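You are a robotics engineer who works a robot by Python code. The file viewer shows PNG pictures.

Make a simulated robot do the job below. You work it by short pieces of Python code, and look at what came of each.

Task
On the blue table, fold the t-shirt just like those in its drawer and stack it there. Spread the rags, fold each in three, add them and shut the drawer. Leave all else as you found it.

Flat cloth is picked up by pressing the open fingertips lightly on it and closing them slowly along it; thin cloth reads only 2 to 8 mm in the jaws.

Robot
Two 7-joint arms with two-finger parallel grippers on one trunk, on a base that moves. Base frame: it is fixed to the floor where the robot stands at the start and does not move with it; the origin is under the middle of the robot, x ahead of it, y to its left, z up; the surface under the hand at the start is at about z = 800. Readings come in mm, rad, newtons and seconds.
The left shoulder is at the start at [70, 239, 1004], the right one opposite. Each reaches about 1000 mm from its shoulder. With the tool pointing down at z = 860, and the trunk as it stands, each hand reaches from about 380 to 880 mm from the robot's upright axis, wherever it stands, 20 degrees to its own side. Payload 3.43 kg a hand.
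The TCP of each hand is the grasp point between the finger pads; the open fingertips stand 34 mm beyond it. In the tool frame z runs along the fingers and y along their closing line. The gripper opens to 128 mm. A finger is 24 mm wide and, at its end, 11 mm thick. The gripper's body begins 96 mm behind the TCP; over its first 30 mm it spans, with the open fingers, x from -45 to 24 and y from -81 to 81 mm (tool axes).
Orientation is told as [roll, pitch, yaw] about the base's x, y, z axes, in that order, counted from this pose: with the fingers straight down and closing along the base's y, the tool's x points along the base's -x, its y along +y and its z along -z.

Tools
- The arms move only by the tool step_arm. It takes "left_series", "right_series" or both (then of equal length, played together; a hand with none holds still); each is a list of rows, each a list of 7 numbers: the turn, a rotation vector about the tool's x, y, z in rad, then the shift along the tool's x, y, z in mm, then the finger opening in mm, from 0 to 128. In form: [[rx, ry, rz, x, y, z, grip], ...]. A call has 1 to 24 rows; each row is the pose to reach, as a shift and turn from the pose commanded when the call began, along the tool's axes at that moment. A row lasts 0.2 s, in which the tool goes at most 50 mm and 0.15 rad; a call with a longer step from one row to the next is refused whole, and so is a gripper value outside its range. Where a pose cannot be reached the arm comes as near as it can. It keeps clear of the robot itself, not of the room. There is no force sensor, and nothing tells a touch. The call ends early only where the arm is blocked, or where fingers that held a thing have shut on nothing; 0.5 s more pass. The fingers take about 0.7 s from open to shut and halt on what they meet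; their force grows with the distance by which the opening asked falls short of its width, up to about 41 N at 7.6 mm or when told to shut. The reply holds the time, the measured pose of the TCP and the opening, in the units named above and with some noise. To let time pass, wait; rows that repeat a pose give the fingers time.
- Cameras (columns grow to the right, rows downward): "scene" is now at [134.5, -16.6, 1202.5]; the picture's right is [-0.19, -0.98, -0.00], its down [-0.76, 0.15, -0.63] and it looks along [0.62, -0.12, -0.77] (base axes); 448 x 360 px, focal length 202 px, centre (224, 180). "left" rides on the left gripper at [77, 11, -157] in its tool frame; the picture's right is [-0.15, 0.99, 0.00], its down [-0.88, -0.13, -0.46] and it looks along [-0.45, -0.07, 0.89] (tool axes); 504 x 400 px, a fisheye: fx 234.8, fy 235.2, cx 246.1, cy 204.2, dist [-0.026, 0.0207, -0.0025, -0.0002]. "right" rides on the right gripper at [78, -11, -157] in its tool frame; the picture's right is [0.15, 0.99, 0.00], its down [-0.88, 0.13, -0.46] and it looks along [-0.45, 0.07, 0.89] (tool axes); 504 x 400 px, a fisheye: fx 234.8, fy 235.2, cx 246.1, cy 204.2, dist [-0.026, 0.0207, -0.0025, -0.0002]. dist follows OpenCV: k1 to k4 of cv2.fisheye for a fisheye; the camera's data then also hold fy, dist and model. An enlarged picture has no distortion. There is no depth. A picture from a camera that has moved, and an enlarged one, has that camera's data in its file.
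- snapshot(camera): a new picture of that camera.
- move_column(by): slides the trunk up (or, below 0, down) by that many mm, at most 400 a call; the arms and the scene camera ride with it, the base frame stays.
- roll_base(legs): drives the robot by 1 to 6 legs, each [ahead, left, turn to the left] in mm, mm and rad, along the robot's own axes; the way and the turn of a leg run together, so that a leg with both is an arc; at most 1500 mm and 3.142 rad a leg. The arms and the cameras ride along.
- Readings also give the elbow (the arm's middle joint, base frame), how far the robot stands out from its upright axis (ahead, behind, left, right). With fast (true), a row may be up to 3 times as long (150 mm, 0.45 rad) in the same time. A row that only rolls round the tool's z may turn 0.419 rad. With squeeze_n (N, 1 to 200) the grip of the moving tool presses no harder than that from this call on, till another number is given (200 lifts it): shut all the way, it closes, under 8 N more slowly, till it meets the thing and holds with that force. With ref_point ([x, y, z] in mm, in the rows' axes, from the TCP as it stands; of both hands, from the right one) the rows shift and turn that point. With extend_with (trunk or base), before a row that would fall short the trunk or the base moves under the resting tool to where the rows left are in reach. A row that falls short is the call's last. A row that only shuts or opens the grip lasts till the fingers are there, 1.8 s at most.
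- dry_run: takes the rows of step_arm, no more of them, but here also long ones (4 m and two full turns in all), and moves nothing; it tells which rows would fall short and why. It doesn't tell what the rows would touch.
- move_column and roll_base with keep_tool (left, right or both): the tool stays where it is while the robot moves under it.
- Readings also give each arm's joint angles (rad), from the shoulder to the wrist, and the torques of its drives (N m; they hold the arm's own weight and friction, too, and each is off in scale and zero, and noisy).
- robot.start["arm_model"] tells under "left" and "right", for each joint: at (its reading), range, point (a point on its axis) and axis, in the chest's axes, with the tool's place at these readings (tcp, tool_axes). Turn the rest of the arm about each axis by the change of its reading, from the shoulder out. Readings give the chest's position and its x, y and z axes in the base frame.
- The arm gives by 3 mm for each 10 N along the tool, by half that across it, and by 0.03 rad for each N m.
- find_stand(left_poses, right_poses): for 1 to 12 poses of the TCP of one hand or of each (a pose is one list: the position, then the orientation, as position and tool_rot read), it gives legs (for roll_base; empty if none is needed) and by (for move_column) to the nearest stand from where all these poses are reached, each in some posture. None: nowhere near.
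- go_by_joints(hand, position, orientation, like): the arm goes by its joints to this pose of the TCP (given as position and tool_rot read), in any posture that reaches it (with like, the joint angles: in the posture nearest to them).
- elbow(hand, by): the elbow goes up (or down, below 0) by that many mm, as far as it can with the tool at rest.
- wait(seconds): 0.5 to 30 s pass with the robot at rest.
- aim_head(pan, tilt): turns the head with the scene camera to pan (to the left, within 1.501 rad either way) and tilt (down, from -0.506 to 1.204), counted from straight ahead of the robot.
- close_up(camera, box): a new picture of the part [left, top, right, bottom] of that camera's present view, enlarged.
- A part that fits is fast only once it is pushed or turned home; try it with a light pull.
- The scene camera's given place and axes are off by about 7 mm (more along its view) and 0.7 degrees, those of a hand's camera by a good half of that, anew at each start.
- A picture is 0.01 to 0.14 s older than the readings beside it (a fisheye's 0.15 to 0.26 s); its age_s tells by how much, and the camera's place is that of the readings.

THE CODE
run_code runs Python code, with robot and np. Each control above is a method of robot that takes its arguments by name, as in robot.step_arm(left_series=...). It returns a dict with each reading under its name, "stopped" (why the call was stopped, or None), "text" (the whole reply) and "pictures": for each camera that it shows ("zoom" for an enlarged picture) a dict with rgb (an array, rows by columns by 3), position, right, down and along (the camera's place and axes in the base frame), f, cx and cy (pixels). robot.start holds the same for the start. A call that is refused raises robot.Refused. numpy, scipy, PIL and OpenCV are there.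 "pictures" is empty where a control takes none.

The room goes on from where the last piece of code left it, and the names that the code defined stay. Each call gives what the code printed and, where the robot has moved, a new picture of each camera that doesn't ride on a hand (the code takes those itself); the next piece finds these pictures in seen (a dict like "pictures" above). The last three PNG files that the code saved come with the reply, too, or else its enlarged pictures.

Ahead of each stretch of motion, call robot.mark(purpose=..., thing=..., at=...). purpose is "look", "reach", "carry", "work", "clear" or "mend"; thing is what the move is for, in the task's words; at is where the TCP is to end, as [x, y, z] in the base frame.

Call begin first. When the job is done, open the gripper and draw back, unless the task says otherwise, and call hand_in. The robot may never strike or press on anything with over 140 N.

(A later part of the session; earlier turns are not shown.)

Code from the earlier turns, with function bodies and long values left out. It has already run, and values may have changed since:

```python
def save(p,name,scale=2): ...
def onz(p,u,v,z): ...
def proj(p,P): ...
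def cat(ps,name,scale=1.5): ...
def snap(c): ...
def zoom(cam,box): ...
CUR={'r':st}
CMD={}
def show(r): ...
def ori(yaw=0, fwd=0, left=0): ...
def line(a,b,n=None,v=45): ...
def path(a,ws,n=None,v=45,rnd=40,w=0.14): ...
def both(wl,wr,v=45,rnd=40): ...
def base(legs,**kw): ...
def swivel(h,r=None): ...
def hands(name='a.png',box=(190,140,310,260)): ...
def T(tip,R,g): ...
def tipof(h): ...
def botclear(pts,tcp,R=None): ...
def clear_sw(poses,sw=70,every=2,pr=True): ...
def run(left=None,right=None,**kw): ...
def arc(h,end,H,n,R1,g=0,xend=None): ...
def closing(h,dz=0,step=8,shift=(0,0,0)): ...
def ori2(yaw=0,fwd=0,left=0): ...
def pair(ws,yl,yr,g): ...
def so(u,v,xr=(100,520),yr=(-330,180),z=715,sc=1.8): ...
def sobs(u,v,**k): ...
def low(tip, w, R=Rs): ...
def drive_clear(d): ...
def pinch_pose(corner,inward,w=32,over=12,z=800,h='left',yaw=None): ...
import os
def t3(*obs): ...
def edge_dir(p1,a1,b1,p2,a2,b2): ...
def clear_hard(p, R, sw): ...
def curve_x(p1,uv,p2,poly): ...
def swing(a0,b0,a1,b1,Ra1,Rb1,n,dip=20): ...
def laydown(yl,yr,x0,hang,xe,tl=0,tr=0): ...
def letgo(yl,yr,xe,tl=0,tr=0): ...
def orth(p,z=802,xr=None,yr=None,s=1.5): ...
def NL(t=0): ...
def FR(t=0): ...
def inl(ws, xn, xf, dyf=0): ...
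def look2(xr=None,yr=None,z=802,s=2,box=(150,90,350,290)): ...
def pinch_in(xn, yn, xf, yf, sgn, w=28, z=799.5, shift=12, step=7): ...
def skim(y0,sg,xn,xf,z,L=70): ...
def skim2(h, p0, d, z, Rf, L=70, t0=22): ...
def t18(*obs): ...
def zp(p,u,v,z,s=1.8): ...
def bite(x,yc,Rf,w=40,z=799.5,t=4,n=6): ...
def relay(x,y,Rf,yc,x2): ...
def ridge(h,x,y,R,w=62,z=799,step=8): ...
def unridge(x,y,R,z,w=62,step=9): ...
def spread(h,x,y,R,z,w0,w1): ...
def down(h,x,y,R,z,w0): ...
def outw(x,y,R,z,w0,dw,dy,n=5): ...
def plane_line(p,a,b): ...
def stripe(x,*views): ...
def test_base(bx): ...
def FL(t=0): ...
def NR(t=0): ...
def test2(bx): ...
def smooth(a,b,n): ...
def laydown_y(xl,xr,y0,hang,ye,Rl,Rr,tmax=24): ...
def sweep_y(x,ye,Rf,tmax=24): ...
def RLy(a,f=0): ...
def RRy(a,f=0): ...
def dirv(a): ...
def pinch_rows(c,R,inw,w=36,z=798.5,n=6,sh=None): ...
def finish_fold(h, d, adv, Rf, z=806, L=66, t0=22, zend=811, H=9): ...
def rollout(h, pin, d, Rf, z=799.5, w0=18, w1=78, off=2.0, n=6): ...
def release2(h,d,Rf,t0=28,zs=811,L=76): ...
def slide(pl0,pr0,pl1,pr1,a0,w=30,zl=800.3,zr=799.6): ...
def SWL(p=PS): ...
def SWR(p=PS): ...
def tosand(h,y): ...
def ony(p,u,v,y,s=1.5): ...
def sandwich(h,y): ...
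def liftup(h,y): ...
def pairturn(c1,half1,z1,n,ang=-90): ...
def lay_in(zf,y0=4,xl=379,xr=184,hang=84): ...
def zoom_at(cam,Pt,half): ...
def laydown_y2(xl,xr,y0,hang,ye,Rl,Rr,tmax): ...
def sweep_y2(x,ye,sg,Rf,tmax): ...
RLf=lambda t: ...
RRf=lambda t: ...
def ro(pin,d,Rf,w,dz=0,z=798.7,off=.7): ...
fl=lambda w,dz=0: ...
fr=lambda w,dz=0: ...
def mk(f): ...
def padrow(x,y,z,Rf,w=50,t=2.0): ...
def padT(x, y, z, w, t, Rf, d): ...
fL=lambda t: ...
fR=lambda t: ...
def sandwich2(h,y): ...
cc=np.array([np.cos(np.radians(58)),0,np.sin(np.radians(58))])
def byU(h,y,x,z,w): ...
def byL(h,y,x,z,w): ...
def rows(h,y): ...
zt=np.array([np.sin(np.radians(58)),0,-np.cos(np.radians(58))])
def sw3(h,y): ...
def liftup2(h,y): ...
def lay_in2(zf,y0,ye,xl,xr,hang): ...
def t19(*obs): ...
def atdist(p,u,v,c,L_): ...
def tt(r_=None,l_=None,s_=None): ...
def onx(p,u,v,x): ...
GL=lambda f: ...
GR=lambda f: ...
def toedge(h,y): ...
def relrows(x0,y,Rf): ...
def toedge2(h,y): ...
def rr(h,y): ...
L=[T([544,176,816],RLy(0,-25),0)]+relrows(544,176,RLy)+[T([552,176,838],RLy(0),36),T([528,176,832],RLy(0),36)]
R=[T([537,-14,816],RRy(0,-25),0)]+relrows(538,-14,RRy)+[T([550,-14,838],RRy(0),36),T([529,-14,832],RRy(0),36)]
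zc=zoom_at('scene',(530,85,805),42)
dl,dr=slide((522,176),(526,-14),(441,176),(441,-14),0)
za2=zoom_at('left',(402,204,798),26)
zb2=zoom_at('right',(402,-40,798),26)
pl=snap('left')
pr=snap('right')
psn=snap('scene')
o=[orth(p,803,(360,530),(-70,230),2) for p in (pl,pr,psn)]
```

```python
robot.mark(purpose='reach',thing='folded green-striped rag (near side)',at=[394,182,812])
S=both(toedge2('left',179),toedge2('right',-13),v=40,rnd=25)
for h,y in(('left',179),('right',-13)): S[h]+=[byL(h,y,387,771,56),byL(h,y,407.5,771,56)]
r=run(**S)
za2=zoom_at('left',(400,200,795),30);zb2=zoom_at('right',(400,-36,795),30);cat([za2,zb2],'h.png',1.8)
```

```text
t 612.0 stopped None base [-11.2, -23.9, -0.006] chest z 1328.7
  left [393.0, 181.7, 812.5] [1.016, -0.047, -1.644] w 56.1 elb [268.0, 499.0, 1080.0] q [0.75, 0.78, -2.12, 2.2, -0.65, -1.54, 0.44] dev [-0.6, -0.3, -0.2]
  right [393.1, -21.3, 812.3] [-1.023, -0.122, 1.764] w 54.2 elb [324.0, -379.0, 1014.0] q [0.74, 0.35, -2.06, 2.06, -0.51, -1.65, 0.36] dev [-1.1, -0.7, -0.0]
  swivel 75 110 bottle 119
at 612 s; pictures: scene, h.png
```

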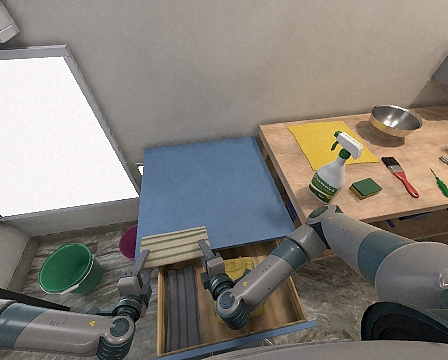

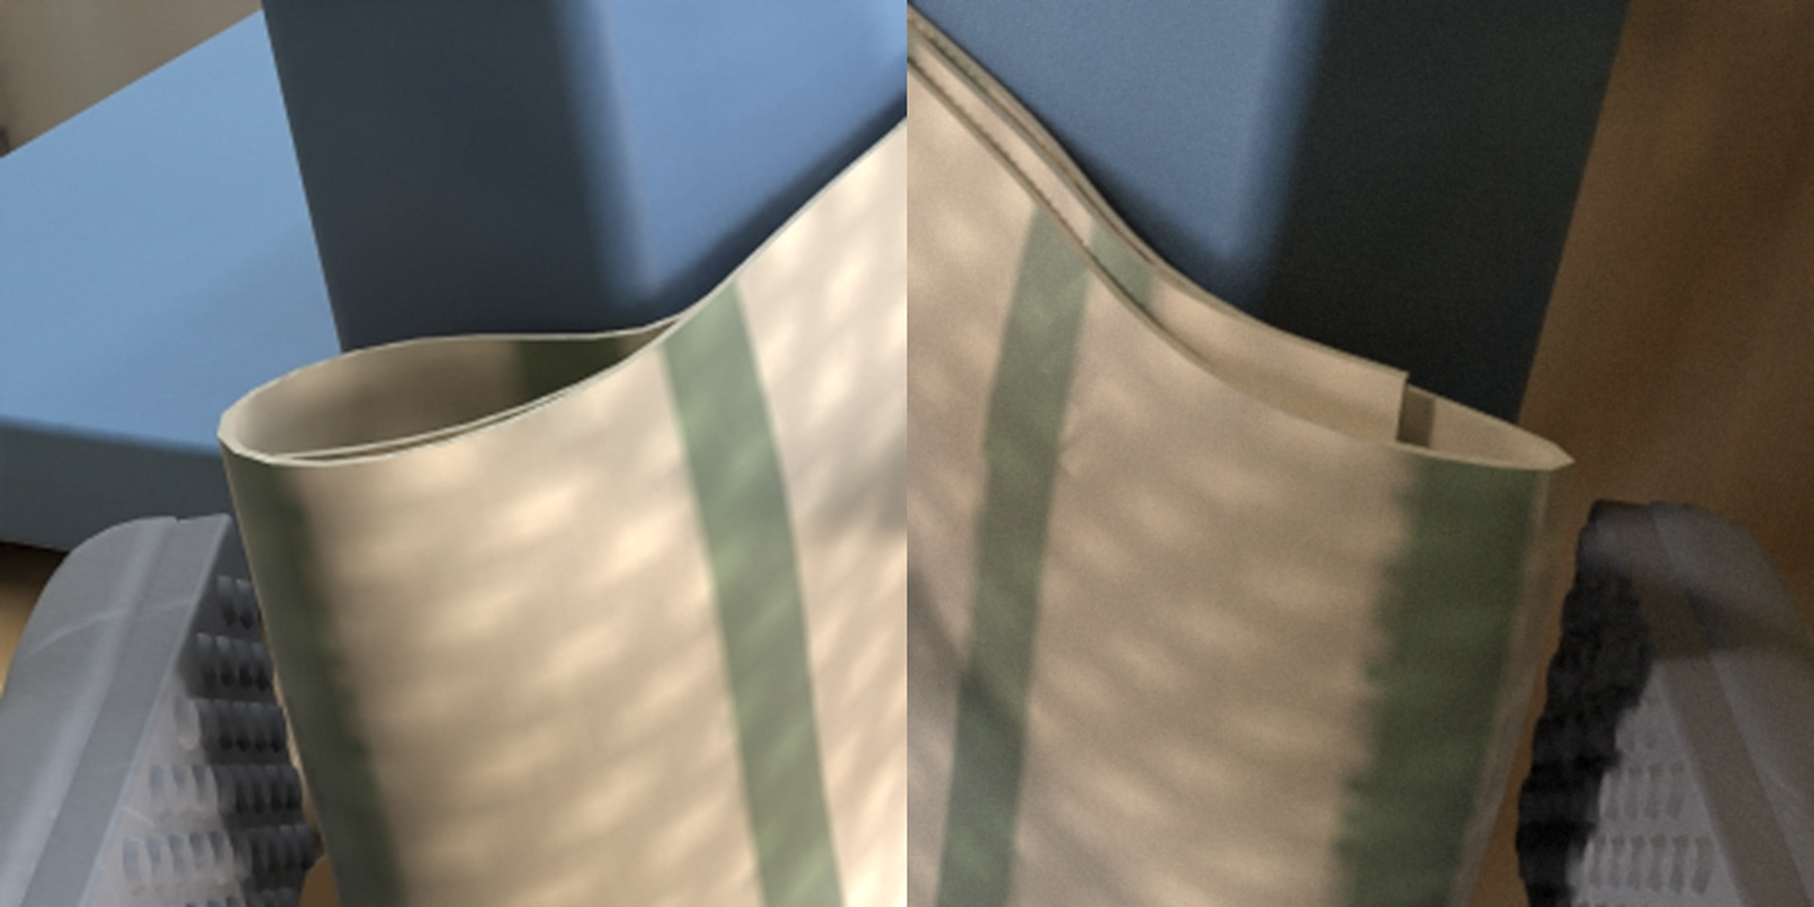

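```python
for nm,p,y,pts in(('L',za2,205,dict(hinge=(690,315),chin=(400,342),rim=(222,432))),('R',zb2,-42,dict(hinge=(1180-907,310),inner=(1408-907,373),rim=(1572-907,462)))):
    for k,(u,v) in pts.items():
        q=ony(p,u,v,y,1.8);e=q-np.array([407,y,771]);print(nm,k,q,'depth',round(-e@zt,1),'above pad',round(e@cc,1))
```

```text
L hinge [411.1 205.  802.9] depth 13.4 above pad 29.2
L chin [404.3 205.  788.2] depth 11.4 above pad 13.2
L rim [392.5 205.  785.1] depth 19.8 above pad 4.3
R hinge [409.4 -42.  801.7] depth 14.2 above pad 27.3
R inner [400.5 -42.  793.2] depth 17.3 above pad 15.4
R rim [390.7 -42.  789.7] depth 23.7 above pad 7.2
at 612 s; pictures: none, as the robot has not moved
```

```python
L=[byL('left',179,*p) for p in [(406,775,50),(401.5,782,42),(399,790,32),(399,798,20),(399,804,9),(399,807,0),(399,807,0)]]
R=[byL('right',-13,*p) for p in [(407,777,50),(403.5,784,42),(401,791,32),(400.5,798,20),(400,804,9),(400,807,0),(400,807,0)]]
r=run(L,R)
za2=zoom_at('left',(398,200,810),28);zb2=zoom_at('right',(398,-34,810),28);cat([za2,zb2],'h.png',1.8)
zc=zoom_at('scene',(430,85,805),48);save(zc,'a.png',2.5)
```

```text
t 613.7 stopped None base [-11.2, -23.9, -0.006] chest z 1328.7
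  left [370.1, 181.9, 824.6] [1.018, -0.052, -1.644] w 3.1 elb [257.0, 503.0, 1076.0] q [0.72, 0.79, -2.13, 2.26, -0.7, -1.59, 0.42] dev [-0.2, -0.1, -0.3]
  right [371.4, -20.7, 825.0] [-1.023, -0.122, 1.766] w 2.8 elb [316.0, -377.0, 1007.0] q [0.71, 0.34, -2.07, 2.12, -0.53, -1.7, 0.33] dev [-0.5, -0.1, 0.4]
  swivel 76 114 bottle 126
at 614 s; pictures: scene, h.png, a.png
```

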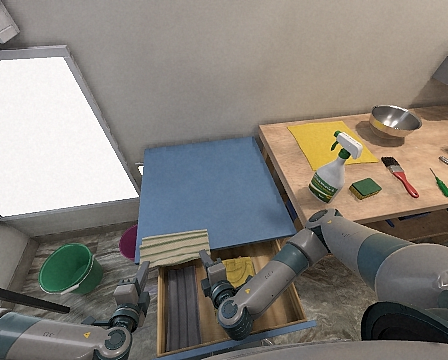

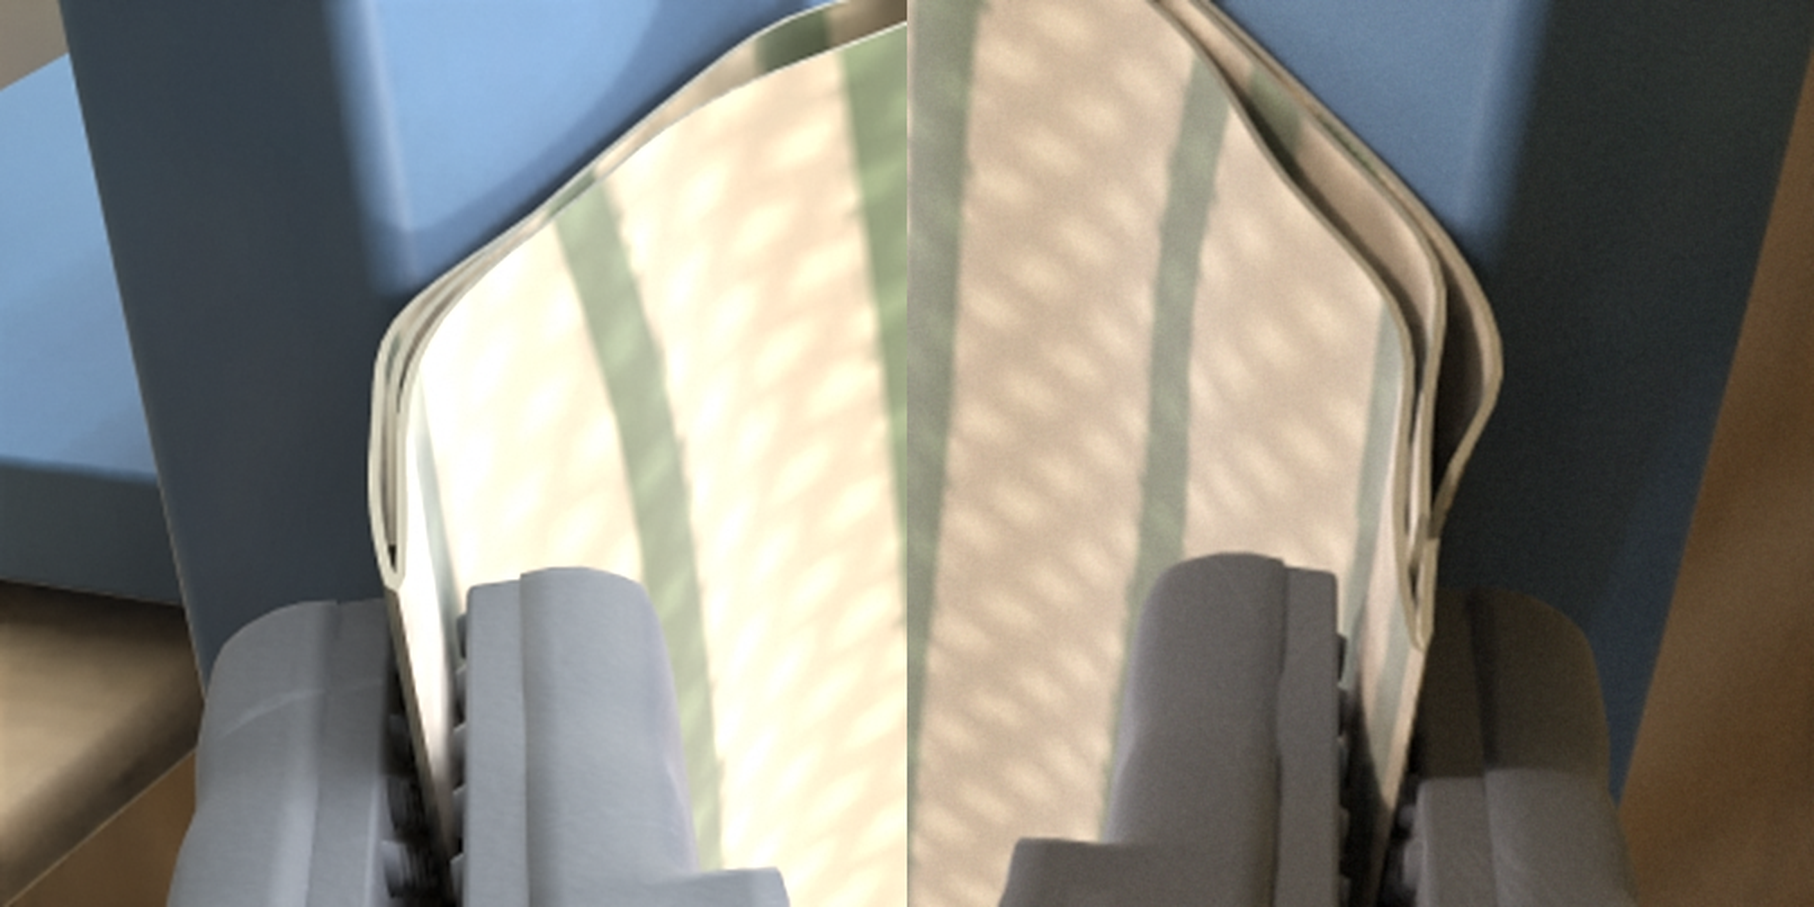

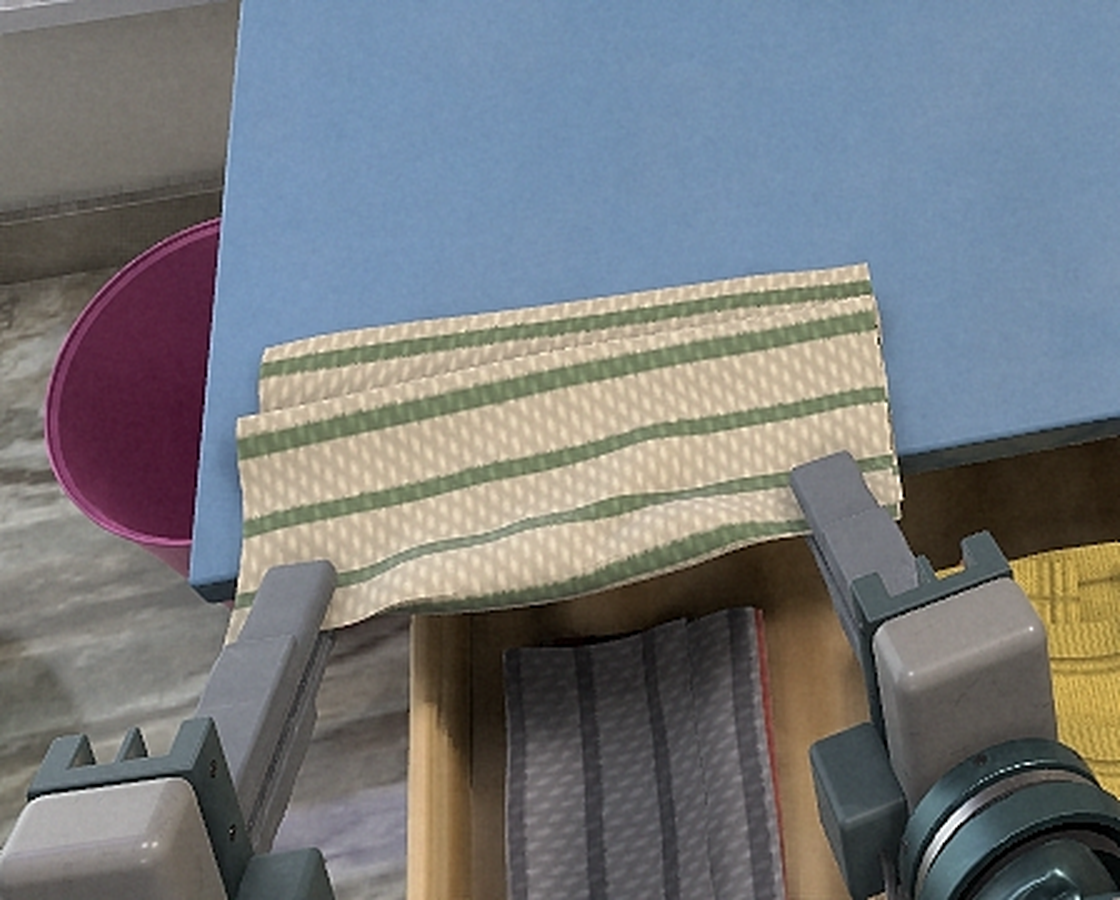

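```python
robot.mark(purpose='carry',thing='folded green-striped rag (into the drawer)',at=[377,16,850])
def liftup3(h,y):
    f=SWL if h=='left' else SWR
    return [T([403,y,822],f(52),0),T([430,y,874],f(28),0),T([426,y,924],f(0),0)]
S=both(liftup3('left',179),liftup3('right',-13),v=30,rnd=25)
r=run(**S,quiet=True);print(r['left_grip_width'],r['right_grip_width'],swivel('right'))
L,R=pairturn((281,18),96,878,15)
S=dict(left=L+line(L[-1],T([377,16,816],FL(0),0),n=3),right=R+line(R[-1],T([185,16,816],NR(0),0),n=3))
r=run(**S)
za,zb=hands('h.png',(150,100,350,300))
zc=zoom_at('scene',(280,50,720),70);save(zc,'a.png',2.5)
```

```text
3.1 2.8 106.53743605730229
t 620.5 stopped None base [-11.2, -23.9, -0.006] chest z 1328.8
  left [376.9, 15.0, 850.1] [0.0, 0.002, 3.14] w 3.1 elb [456.0, 320.0, 1205.0] q [1.3, 0.31, -2.03, 2.09, 1.05, -1.26, -1.21] dev [-0.1, -1.0, 0.1]
  right [185.1, 14.7, 849.9] [0.0, 0.0, 0.005] w 2.8 elb [405.0, -239.0, 1078.0] q [0.98, 0.02, -2.01, 2.28, 0.84, -1.66, 2.36] dev [0.1, -1.3, -0.1]
  swivel 81 107 bottle 184
at 621 s; pictures: scene, h.png, a.png
```

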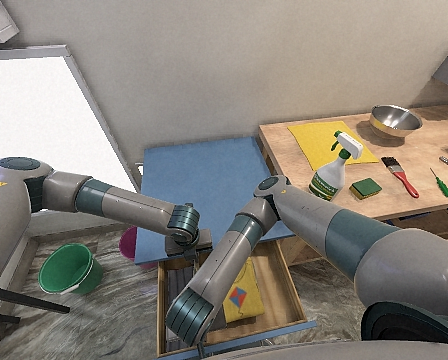

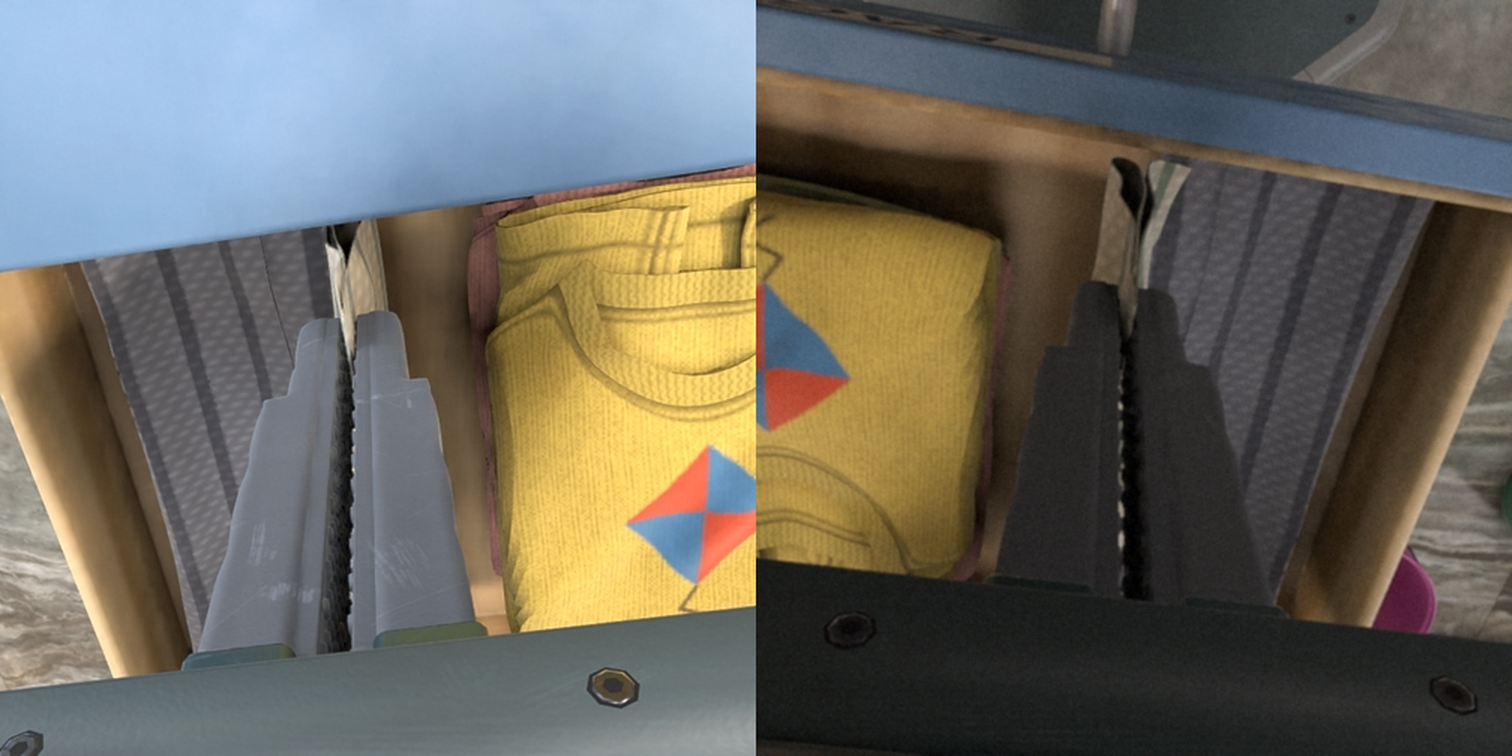

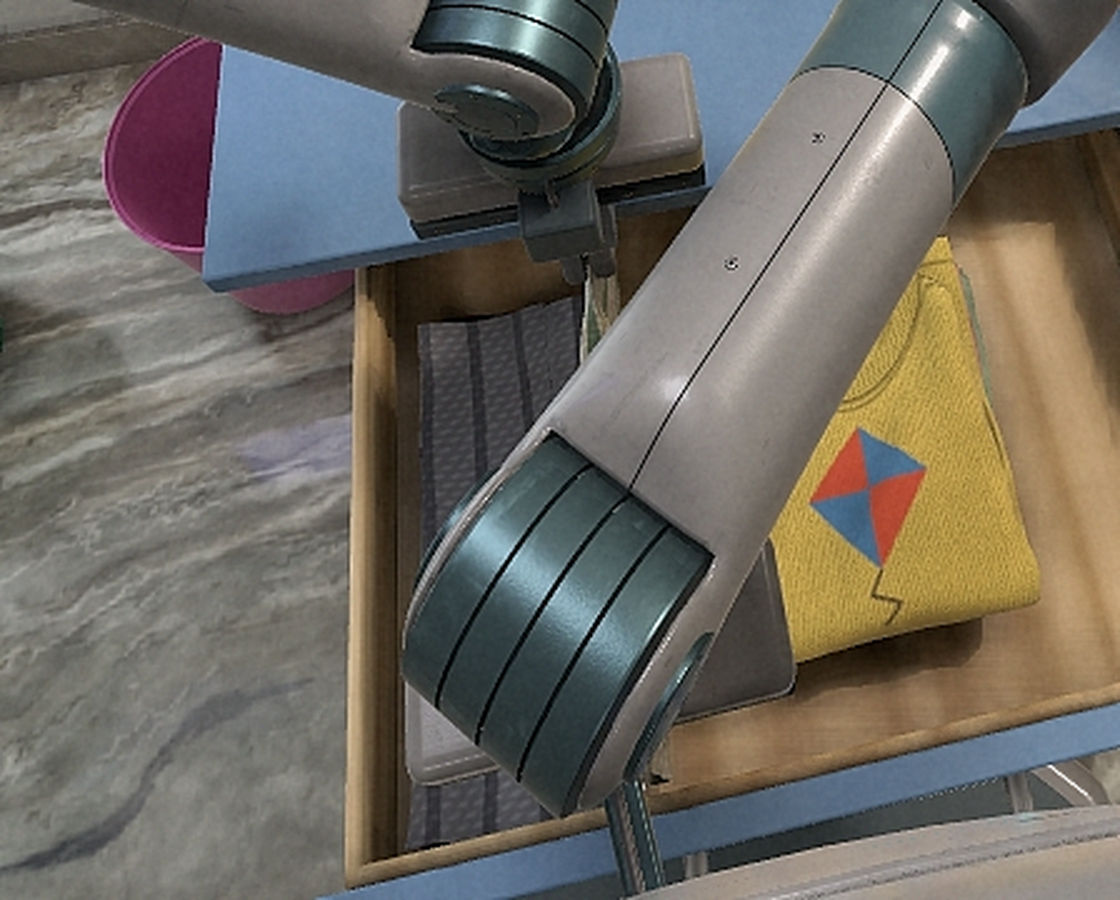

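```python
import inspect
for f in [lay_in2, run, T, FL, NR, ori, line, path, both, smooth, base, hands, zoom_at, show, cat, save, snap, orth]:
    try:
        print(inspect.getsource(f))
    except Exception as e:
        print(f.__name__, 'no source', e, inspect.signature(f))
show()
```

```text
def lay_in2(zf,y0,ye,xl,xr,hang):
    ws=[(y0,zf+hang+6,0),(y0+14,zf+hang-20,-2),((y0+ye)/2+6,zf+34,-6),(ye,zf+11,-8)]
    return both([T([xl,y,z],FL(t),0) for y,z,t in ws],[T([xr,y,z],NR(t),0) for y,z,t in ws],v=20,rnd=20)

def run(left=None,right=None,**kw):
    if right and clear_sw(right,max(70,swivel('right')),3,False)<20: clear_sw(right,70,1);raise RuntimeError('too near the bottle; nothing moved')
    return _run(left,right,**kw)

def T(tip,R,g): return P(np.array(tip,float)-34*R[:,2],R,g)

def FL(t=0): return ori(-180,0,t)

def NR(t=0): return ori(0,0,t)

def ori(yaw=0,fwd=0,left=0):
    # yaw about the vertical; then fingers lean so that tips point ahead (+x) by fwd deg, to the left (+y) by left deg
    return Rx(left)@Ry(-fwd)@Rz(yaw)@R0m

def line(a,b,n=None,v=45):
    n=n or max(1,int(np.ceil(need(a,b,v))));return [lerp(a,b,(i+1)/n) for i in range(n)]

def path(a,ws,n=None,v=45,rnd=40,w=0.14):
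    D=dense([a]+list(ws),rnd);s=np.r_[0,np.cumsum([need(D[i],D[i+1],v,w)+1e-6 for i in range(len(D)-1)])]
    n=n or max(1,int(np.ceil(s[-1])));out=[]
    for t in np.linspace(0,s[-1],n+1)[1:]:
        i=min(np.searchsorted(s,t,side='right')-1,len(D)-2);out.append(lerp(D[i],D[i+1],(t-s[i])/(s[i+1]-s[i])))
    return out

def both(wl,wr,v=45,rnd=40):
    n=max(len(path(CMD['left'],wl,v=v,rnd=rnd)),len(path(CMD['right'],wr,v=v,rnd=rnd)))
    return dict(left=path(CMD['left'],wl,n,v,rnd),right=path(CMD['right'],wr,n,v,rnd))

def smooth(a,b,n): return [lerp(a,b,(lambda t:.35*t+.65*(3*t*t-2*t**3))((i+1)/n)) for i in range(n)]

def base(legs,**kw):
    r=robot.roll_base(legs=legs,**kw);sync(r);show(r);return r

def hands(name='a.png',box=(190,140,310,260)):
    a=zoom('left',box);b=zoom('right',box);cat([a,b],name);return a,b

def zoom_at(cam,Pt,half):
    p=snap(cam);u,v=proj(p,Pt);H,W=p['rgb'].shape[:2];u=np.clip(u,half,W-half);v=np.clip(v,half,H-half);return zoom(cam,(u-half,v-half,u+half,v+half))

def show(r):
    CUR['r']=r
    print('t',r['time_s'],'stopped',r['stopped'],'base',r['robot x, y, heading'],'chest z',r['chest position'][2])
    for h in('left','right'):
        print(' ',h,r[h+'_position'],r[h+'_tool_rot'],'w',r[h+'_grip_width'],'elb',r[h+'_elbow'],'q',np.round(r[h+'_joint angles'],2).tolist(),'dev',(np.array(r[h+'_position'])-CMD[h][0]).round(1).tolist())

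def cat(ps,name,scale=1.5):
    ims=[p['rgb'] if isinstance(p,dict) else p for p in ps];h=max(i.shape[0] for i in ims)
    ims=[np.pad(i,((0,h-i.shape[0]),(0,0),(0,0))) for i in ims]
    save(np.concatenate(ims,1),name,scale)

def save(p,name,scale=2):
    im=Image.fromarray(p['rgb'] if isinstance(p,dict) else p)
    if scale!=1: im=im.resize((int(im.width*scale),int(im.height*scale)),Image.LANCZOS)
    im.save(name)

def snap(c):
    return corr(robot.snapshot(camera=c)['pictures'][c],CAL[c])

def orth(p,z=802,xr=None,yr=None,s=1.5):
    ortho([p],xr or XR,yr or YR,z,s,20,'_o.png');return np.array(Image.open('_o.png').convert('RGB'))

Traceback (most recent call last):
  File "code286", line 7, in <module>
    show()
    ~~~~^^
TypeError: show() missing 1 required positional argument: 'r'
at 621 s; pictures: none, as the robot has not moved
```

```python
show(CUR['r'])
a=snap('scene');b=snap('left');c=snap('right')
save(a,'s.png',2.5)
cat([b,c],'a.png',1.8)
print(tipof(CMD['left']),tipof(CMD['right']))
```

```text
t 620.5 stopped None base [-11.2, -23.9, -0.006] chest z 1328.8
  left [376.9, 15.0, 850.1] [0.0, 0.002, 3.14] w 3.1 elb [456.0, 320.0, 1205.0] q [1.3, 0.31, -2.03, 2.09, 1.05, -1.26, -1.21] dev [-0.1, -1.0, 0.1]
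  right [185.1, 14.7, 849.9] [0.0, 0.0, 0.005] w 2.8 elb [405.0, -239.0, 1078.0] q [0.98, 0.02, -2.01, 2.28, 0.84, -1.66, 2.36] dev [0.1, -1.3, -0.1]
Traceback (most recent call last):
  File "code287", line 5, in <module>
    print(tipof(CMD['left']),tipof(CMD['right']))
          ~~~~~^^^^^^^^^^^^^
  File "code33", line 3, in tipof
    def tipof(h): return CMD[h][0]+34*CMD[h][1][:,2]
                         ~~~^^^
TypeError: unhashable type: 'numpy.ndarray'
at 621 s; pictures: s.png, a.png
```

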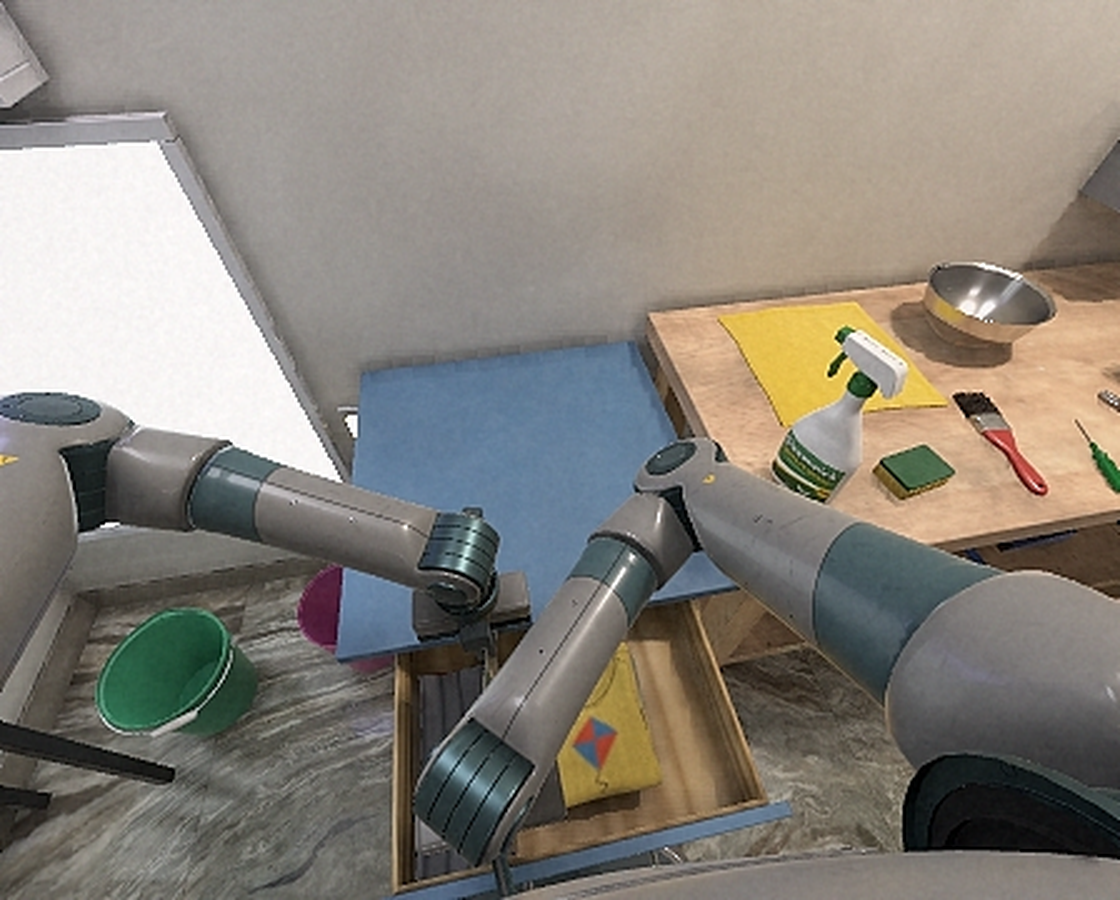

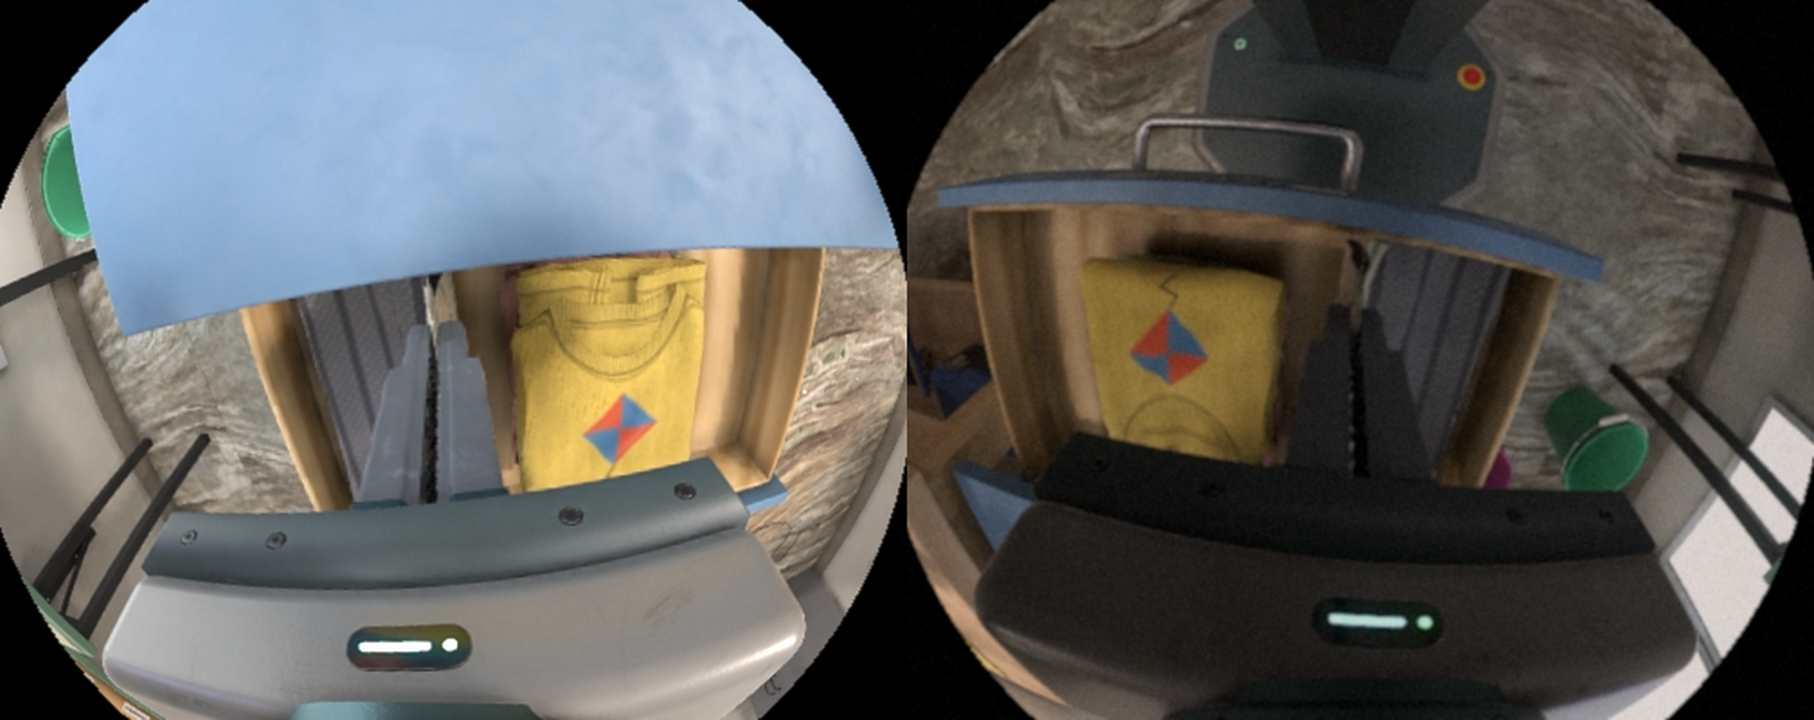

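```python
a=zoom('left',(195,115,295,215));b=zoom('right',(200,100,300,200));cat([a,b],'a.png',1.6)
for nm,p in(('L',a),('R',b)):
    print(nm,p['position'],p['rgb'].shape)
print(tipof('left'),tipof('right'))
for z in (816,766,716,700,691):
    print(z,[np.round(proj(b,[160,y,z])*1.6+np.array([a['rgb'].shape[1]*1.6,0])).tolist() for y in (0,16,32)], [np.round(proj(a,[402,y,z])*1.6).tolist() for y in (0,16,32)])
```

```text
L [ 459.36328301    1.18643886 1004.85359724] (504, 504, 3)
R [ 109.06128336    2.74758746 1005.86241334] (504, 504, 3)
[377.  16. 816.] [185.  16. 816.]
816 [[1088.0, 459.0], [1229.0, 480.0], [1369.0, 501.0]] [[507.0, 405.0], [364.0, 427.0], [222.0, 448.0]]
766 [[1105.0, 364.0], [1220.0, 381.0], [1334.0, 399.0]] [[491.0, 298.0], [374.0, 316.0], [258.0, 333.0]]
716 [[1117.0, 299.0], [1214.0, 314.0], [1310.0, 329.0]] [[479.0, 224.0], [381.0, 239.0], [283.0, 255.0]]
700 [[1120.0, 282.0], [1213.0, 297.0], [1304.0, 311.0]] [[476.0, 205.0], [383.0, 220.0], [290.0, 234.0]]
691 [[1122.0, 274.0], [1212.0, 288.0], [1301.0, 302.0]] [[475.0, 195.0], [384.0, 210.0], [293.0, 224.0]]
at 621 s; pictures: a.png
```

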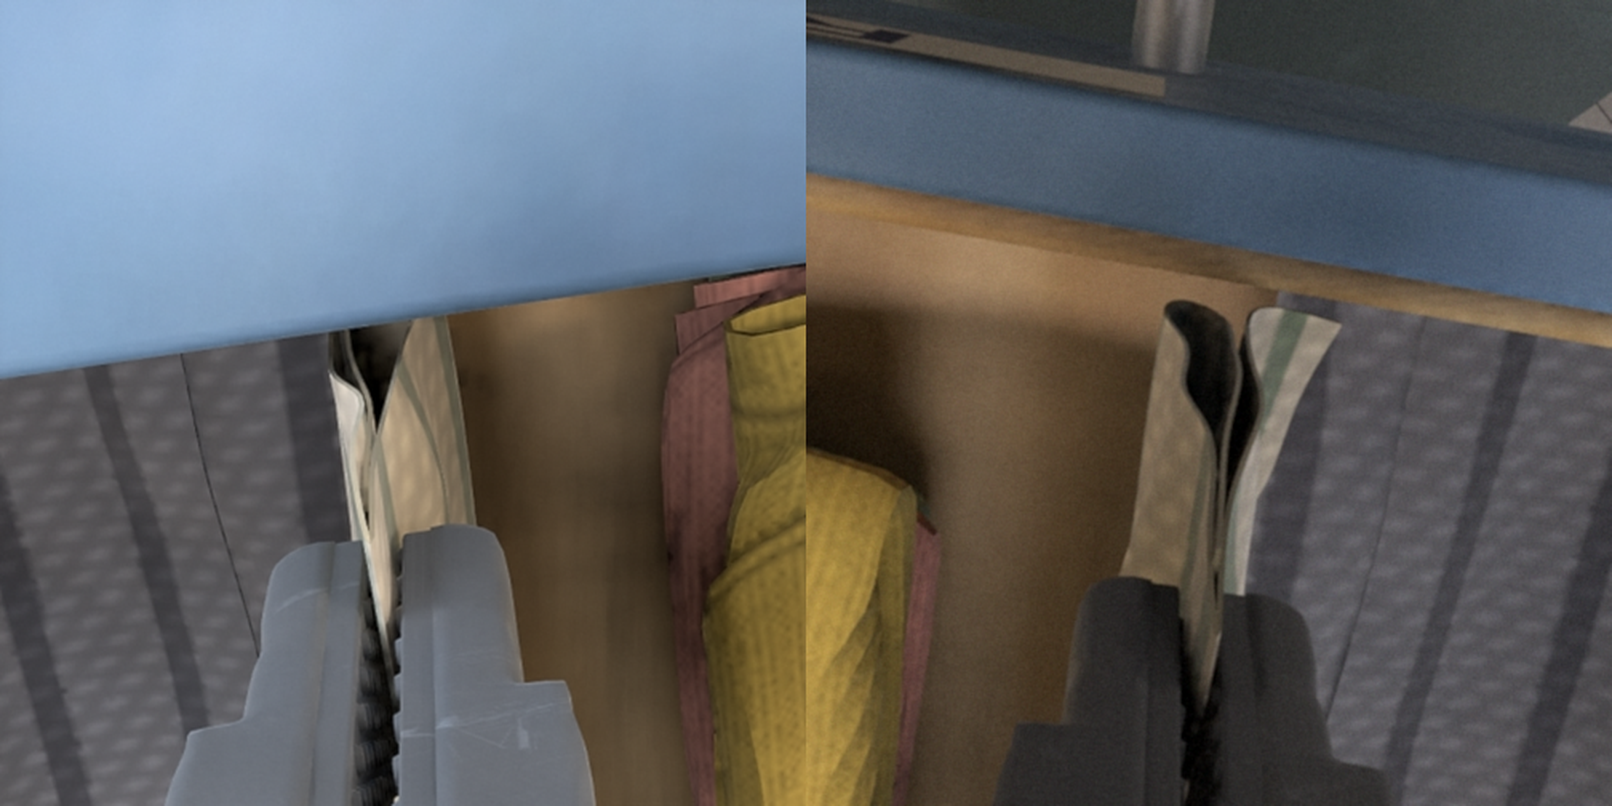

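```python
robot.mark(purpose='carry',thing='green-striped rag',at=[377,112,739])
ws=[(2,806,0),(-2,795,0),(16,789,-1),(40,778,-2)]
S=both([T([377,y,z],FL(t),0) for y,z,t in ws],[T([185,y,z],NR(t),0) for y,z,t in ws],v=12,rnd=10)
print(len(S['left']),[np.round(p[0]+34*p[1][:,2]).tolist()[1:] for p in S['left']])
r=run(**S)
a=zoom('left',(195,115,315,235));b=zoom('right',(180,100,300,220));cat([a,b],'a.png',1.6)
```

```text
7 [[8.0, 810.0], [1.0, 802.0], [3.0, 794.0], [12.0, 790.0], [22.0, 786.0], [31.0, 782.0], [40.0, 778.0]]
t 622.9 stopped None base [-11.2, -23.9, -0.006] chest z 1328.7
  left [376.7, 40.7, 811.6] [0.035, -0.002, -3.142] w 3.1 elb [440.0, 351.0, 1184.0] q [1.25, 0.38, -2.07, 2.06, 0.96, -1.18, -1.26] dev [-0.3, -0.5, -0.4]
  right [184.8, 40.5, 812.0] [-0.031, 0.002, 0.0] w 2.8 elb [392.0, -218.0, 1063.0] q [0.93, -0.03, -2.04, 2.13, 0.83, -1.62, 2.31] dev [-0.2, -0.7, 0.0]
  swivel 80 108 bottle 206
at 623 s; pictures: scene, a.png
```

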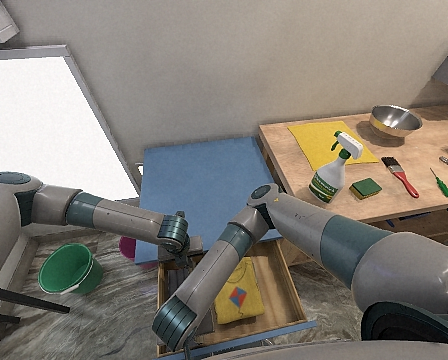

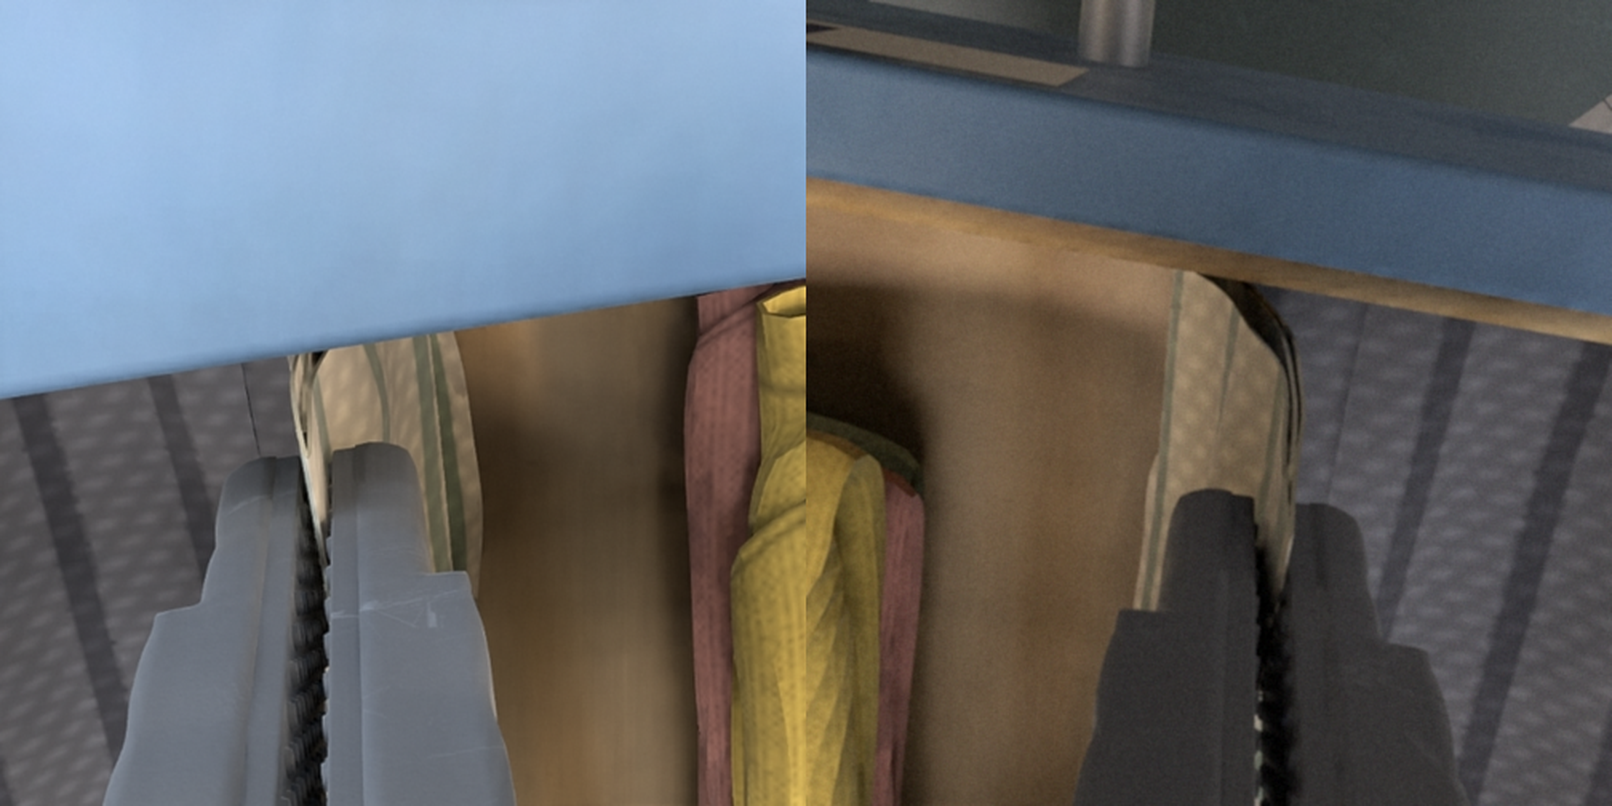

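```python
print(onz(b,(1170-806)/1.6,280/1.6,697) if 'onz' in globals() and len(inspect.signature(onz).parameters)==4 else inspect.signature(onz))
ws=[(72,754,-4),(99,725,-6),(114,706,-6)]
S=both([T([377,y,z],FL(t),0) for y,z,t in ws],[T([185,y,z],NR(t),0) for y,z,t in ws],v=16,rnd=15)
print(len(S['left']),[np.round(p[0]+34*p[1][:,2]).tolist()[1:] for p in S['left']])
r=run(**S)
a=zoom('left',(170,100,370,300));b=zoom('right',(130,90,330,290));cat([a,b],'a.png',1.6)
```

```text
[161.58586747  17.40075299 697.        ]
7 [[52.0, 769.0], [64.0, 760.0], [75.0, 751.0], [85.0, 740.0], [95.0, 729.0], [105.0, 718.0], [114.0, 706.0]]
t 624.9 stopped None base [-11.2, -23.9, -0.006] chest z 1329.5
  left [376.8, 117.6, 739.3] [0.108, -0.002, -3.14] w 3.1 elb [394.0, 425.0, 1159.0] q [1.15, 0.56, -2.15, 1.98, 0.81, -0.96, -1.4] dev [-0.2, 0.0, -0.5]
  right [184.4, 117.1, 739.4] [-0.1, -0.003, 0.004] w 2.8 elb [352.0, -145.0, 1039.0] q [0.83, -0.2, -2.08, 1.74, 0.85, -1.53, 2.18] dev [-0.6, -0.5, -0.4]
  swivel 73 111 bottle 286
at 625 s; pictures: scene, a.png
```

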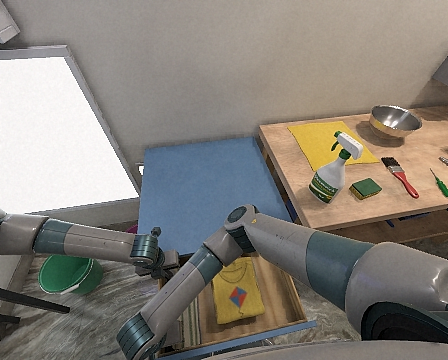

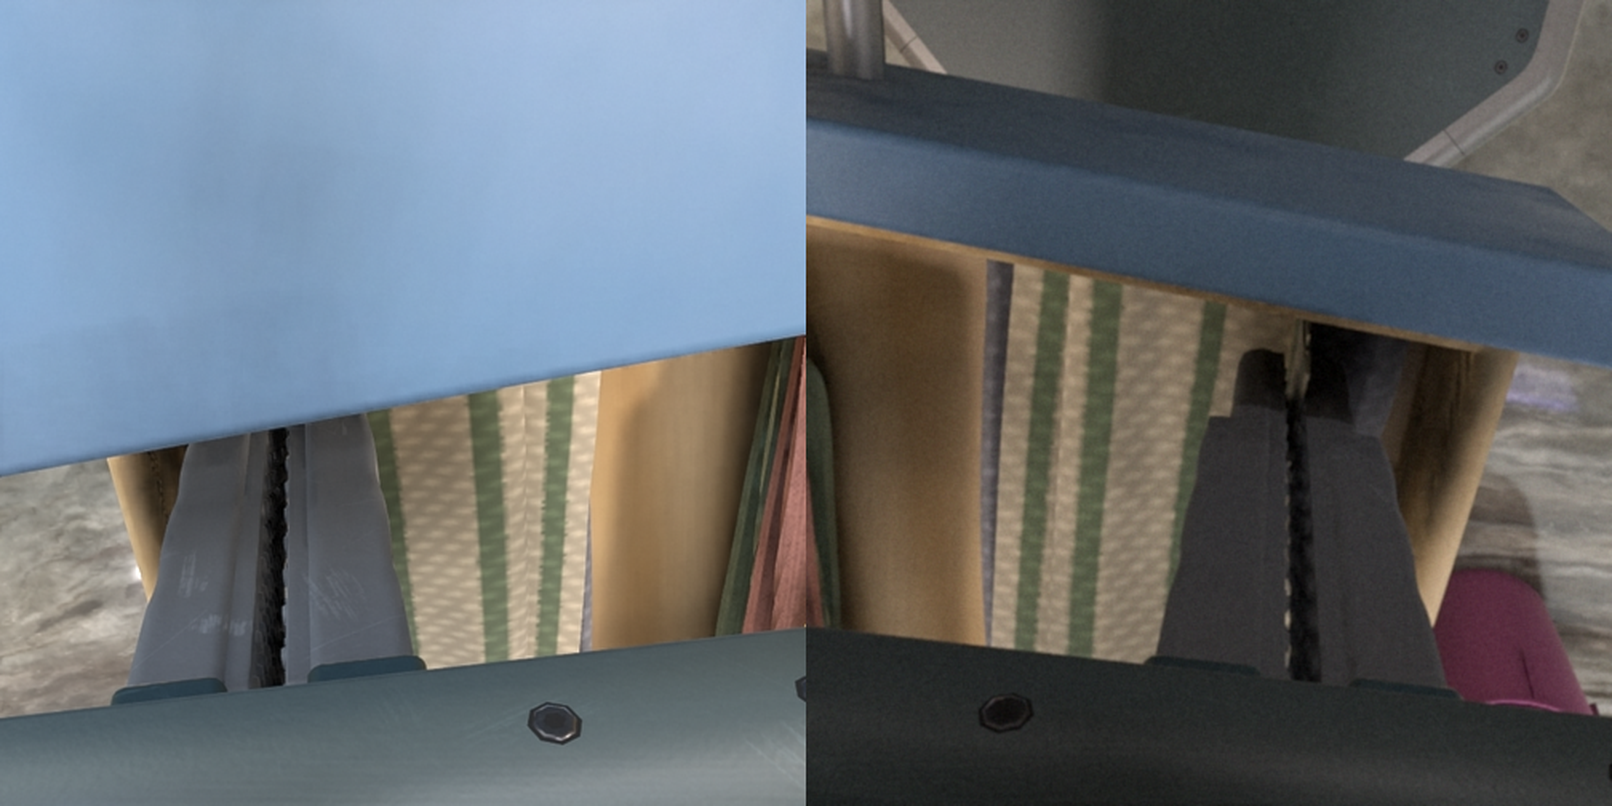

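```python
print([np.round(onz(b,(u-806)/1.6,v/1.6,700)).tolist() for u,v in((1015,265),(995,630),(988,262))],[np.round(onz(a,u/1.6,v/1.6,700)).tolist() for u,v in((600,372),(582,650))])
robot.mark(purpose='clear',thing='green-striped rag',at=[377,72,874])
rows=[(112,707,-4,12),(111,708,-2,22),(114,708,-1,19),(116,710,0,17),(114,728,0,18),(100,765,0,20),(85,803,0,24),(72,840,0,28)]
r=run(left=[T([377,y,z],FL(t),g) for y,z,t,g in rows],right=[T([185,y,z],NR(t),g) for y,z,t,g in rows])
a=zoom('left',(150,100,350,300));b=zoom('right',(150,90,350,290));cat([a,b],'a.png',1.6)
c=zoom('scene',(150,240,270,360));save(c,'s.png',2)
```

```text
[[165.0, 40.0, 700.0], [284.0, 33.0, 700.0], [165.0, 33.0, 700.0]] [[360.0, 27.0, 700.0], [257.0, 31.0, 700.0]]
t 627.0 stopped None base [-11.3, -23.9, -0.006] chest z 1329.1
  left [376.6, 72.5, 873.6] [0.005, 0.002, -3.14] w 28.2 elb [443.0, 381.0, 1231.0] q [1.36, 0.46, -2.04, 2.21, 1.05, -1.25, -1.25] dev [-0.4, 0.5, -0.4]
  right [184.9, 71.4, 873.6] [-0.002, 0.002, 0.004] w 27.9 elb [402.0, -184.0, 1085.0] q [0.98, -0.11, -1.92, 2.19, 0.94, -1.7, 2.36] dev [-0.1, -0.6, -0.4]
  swivel 78 110 bottle 237
at 627 s; pictures: scene, a.png, s.png
```

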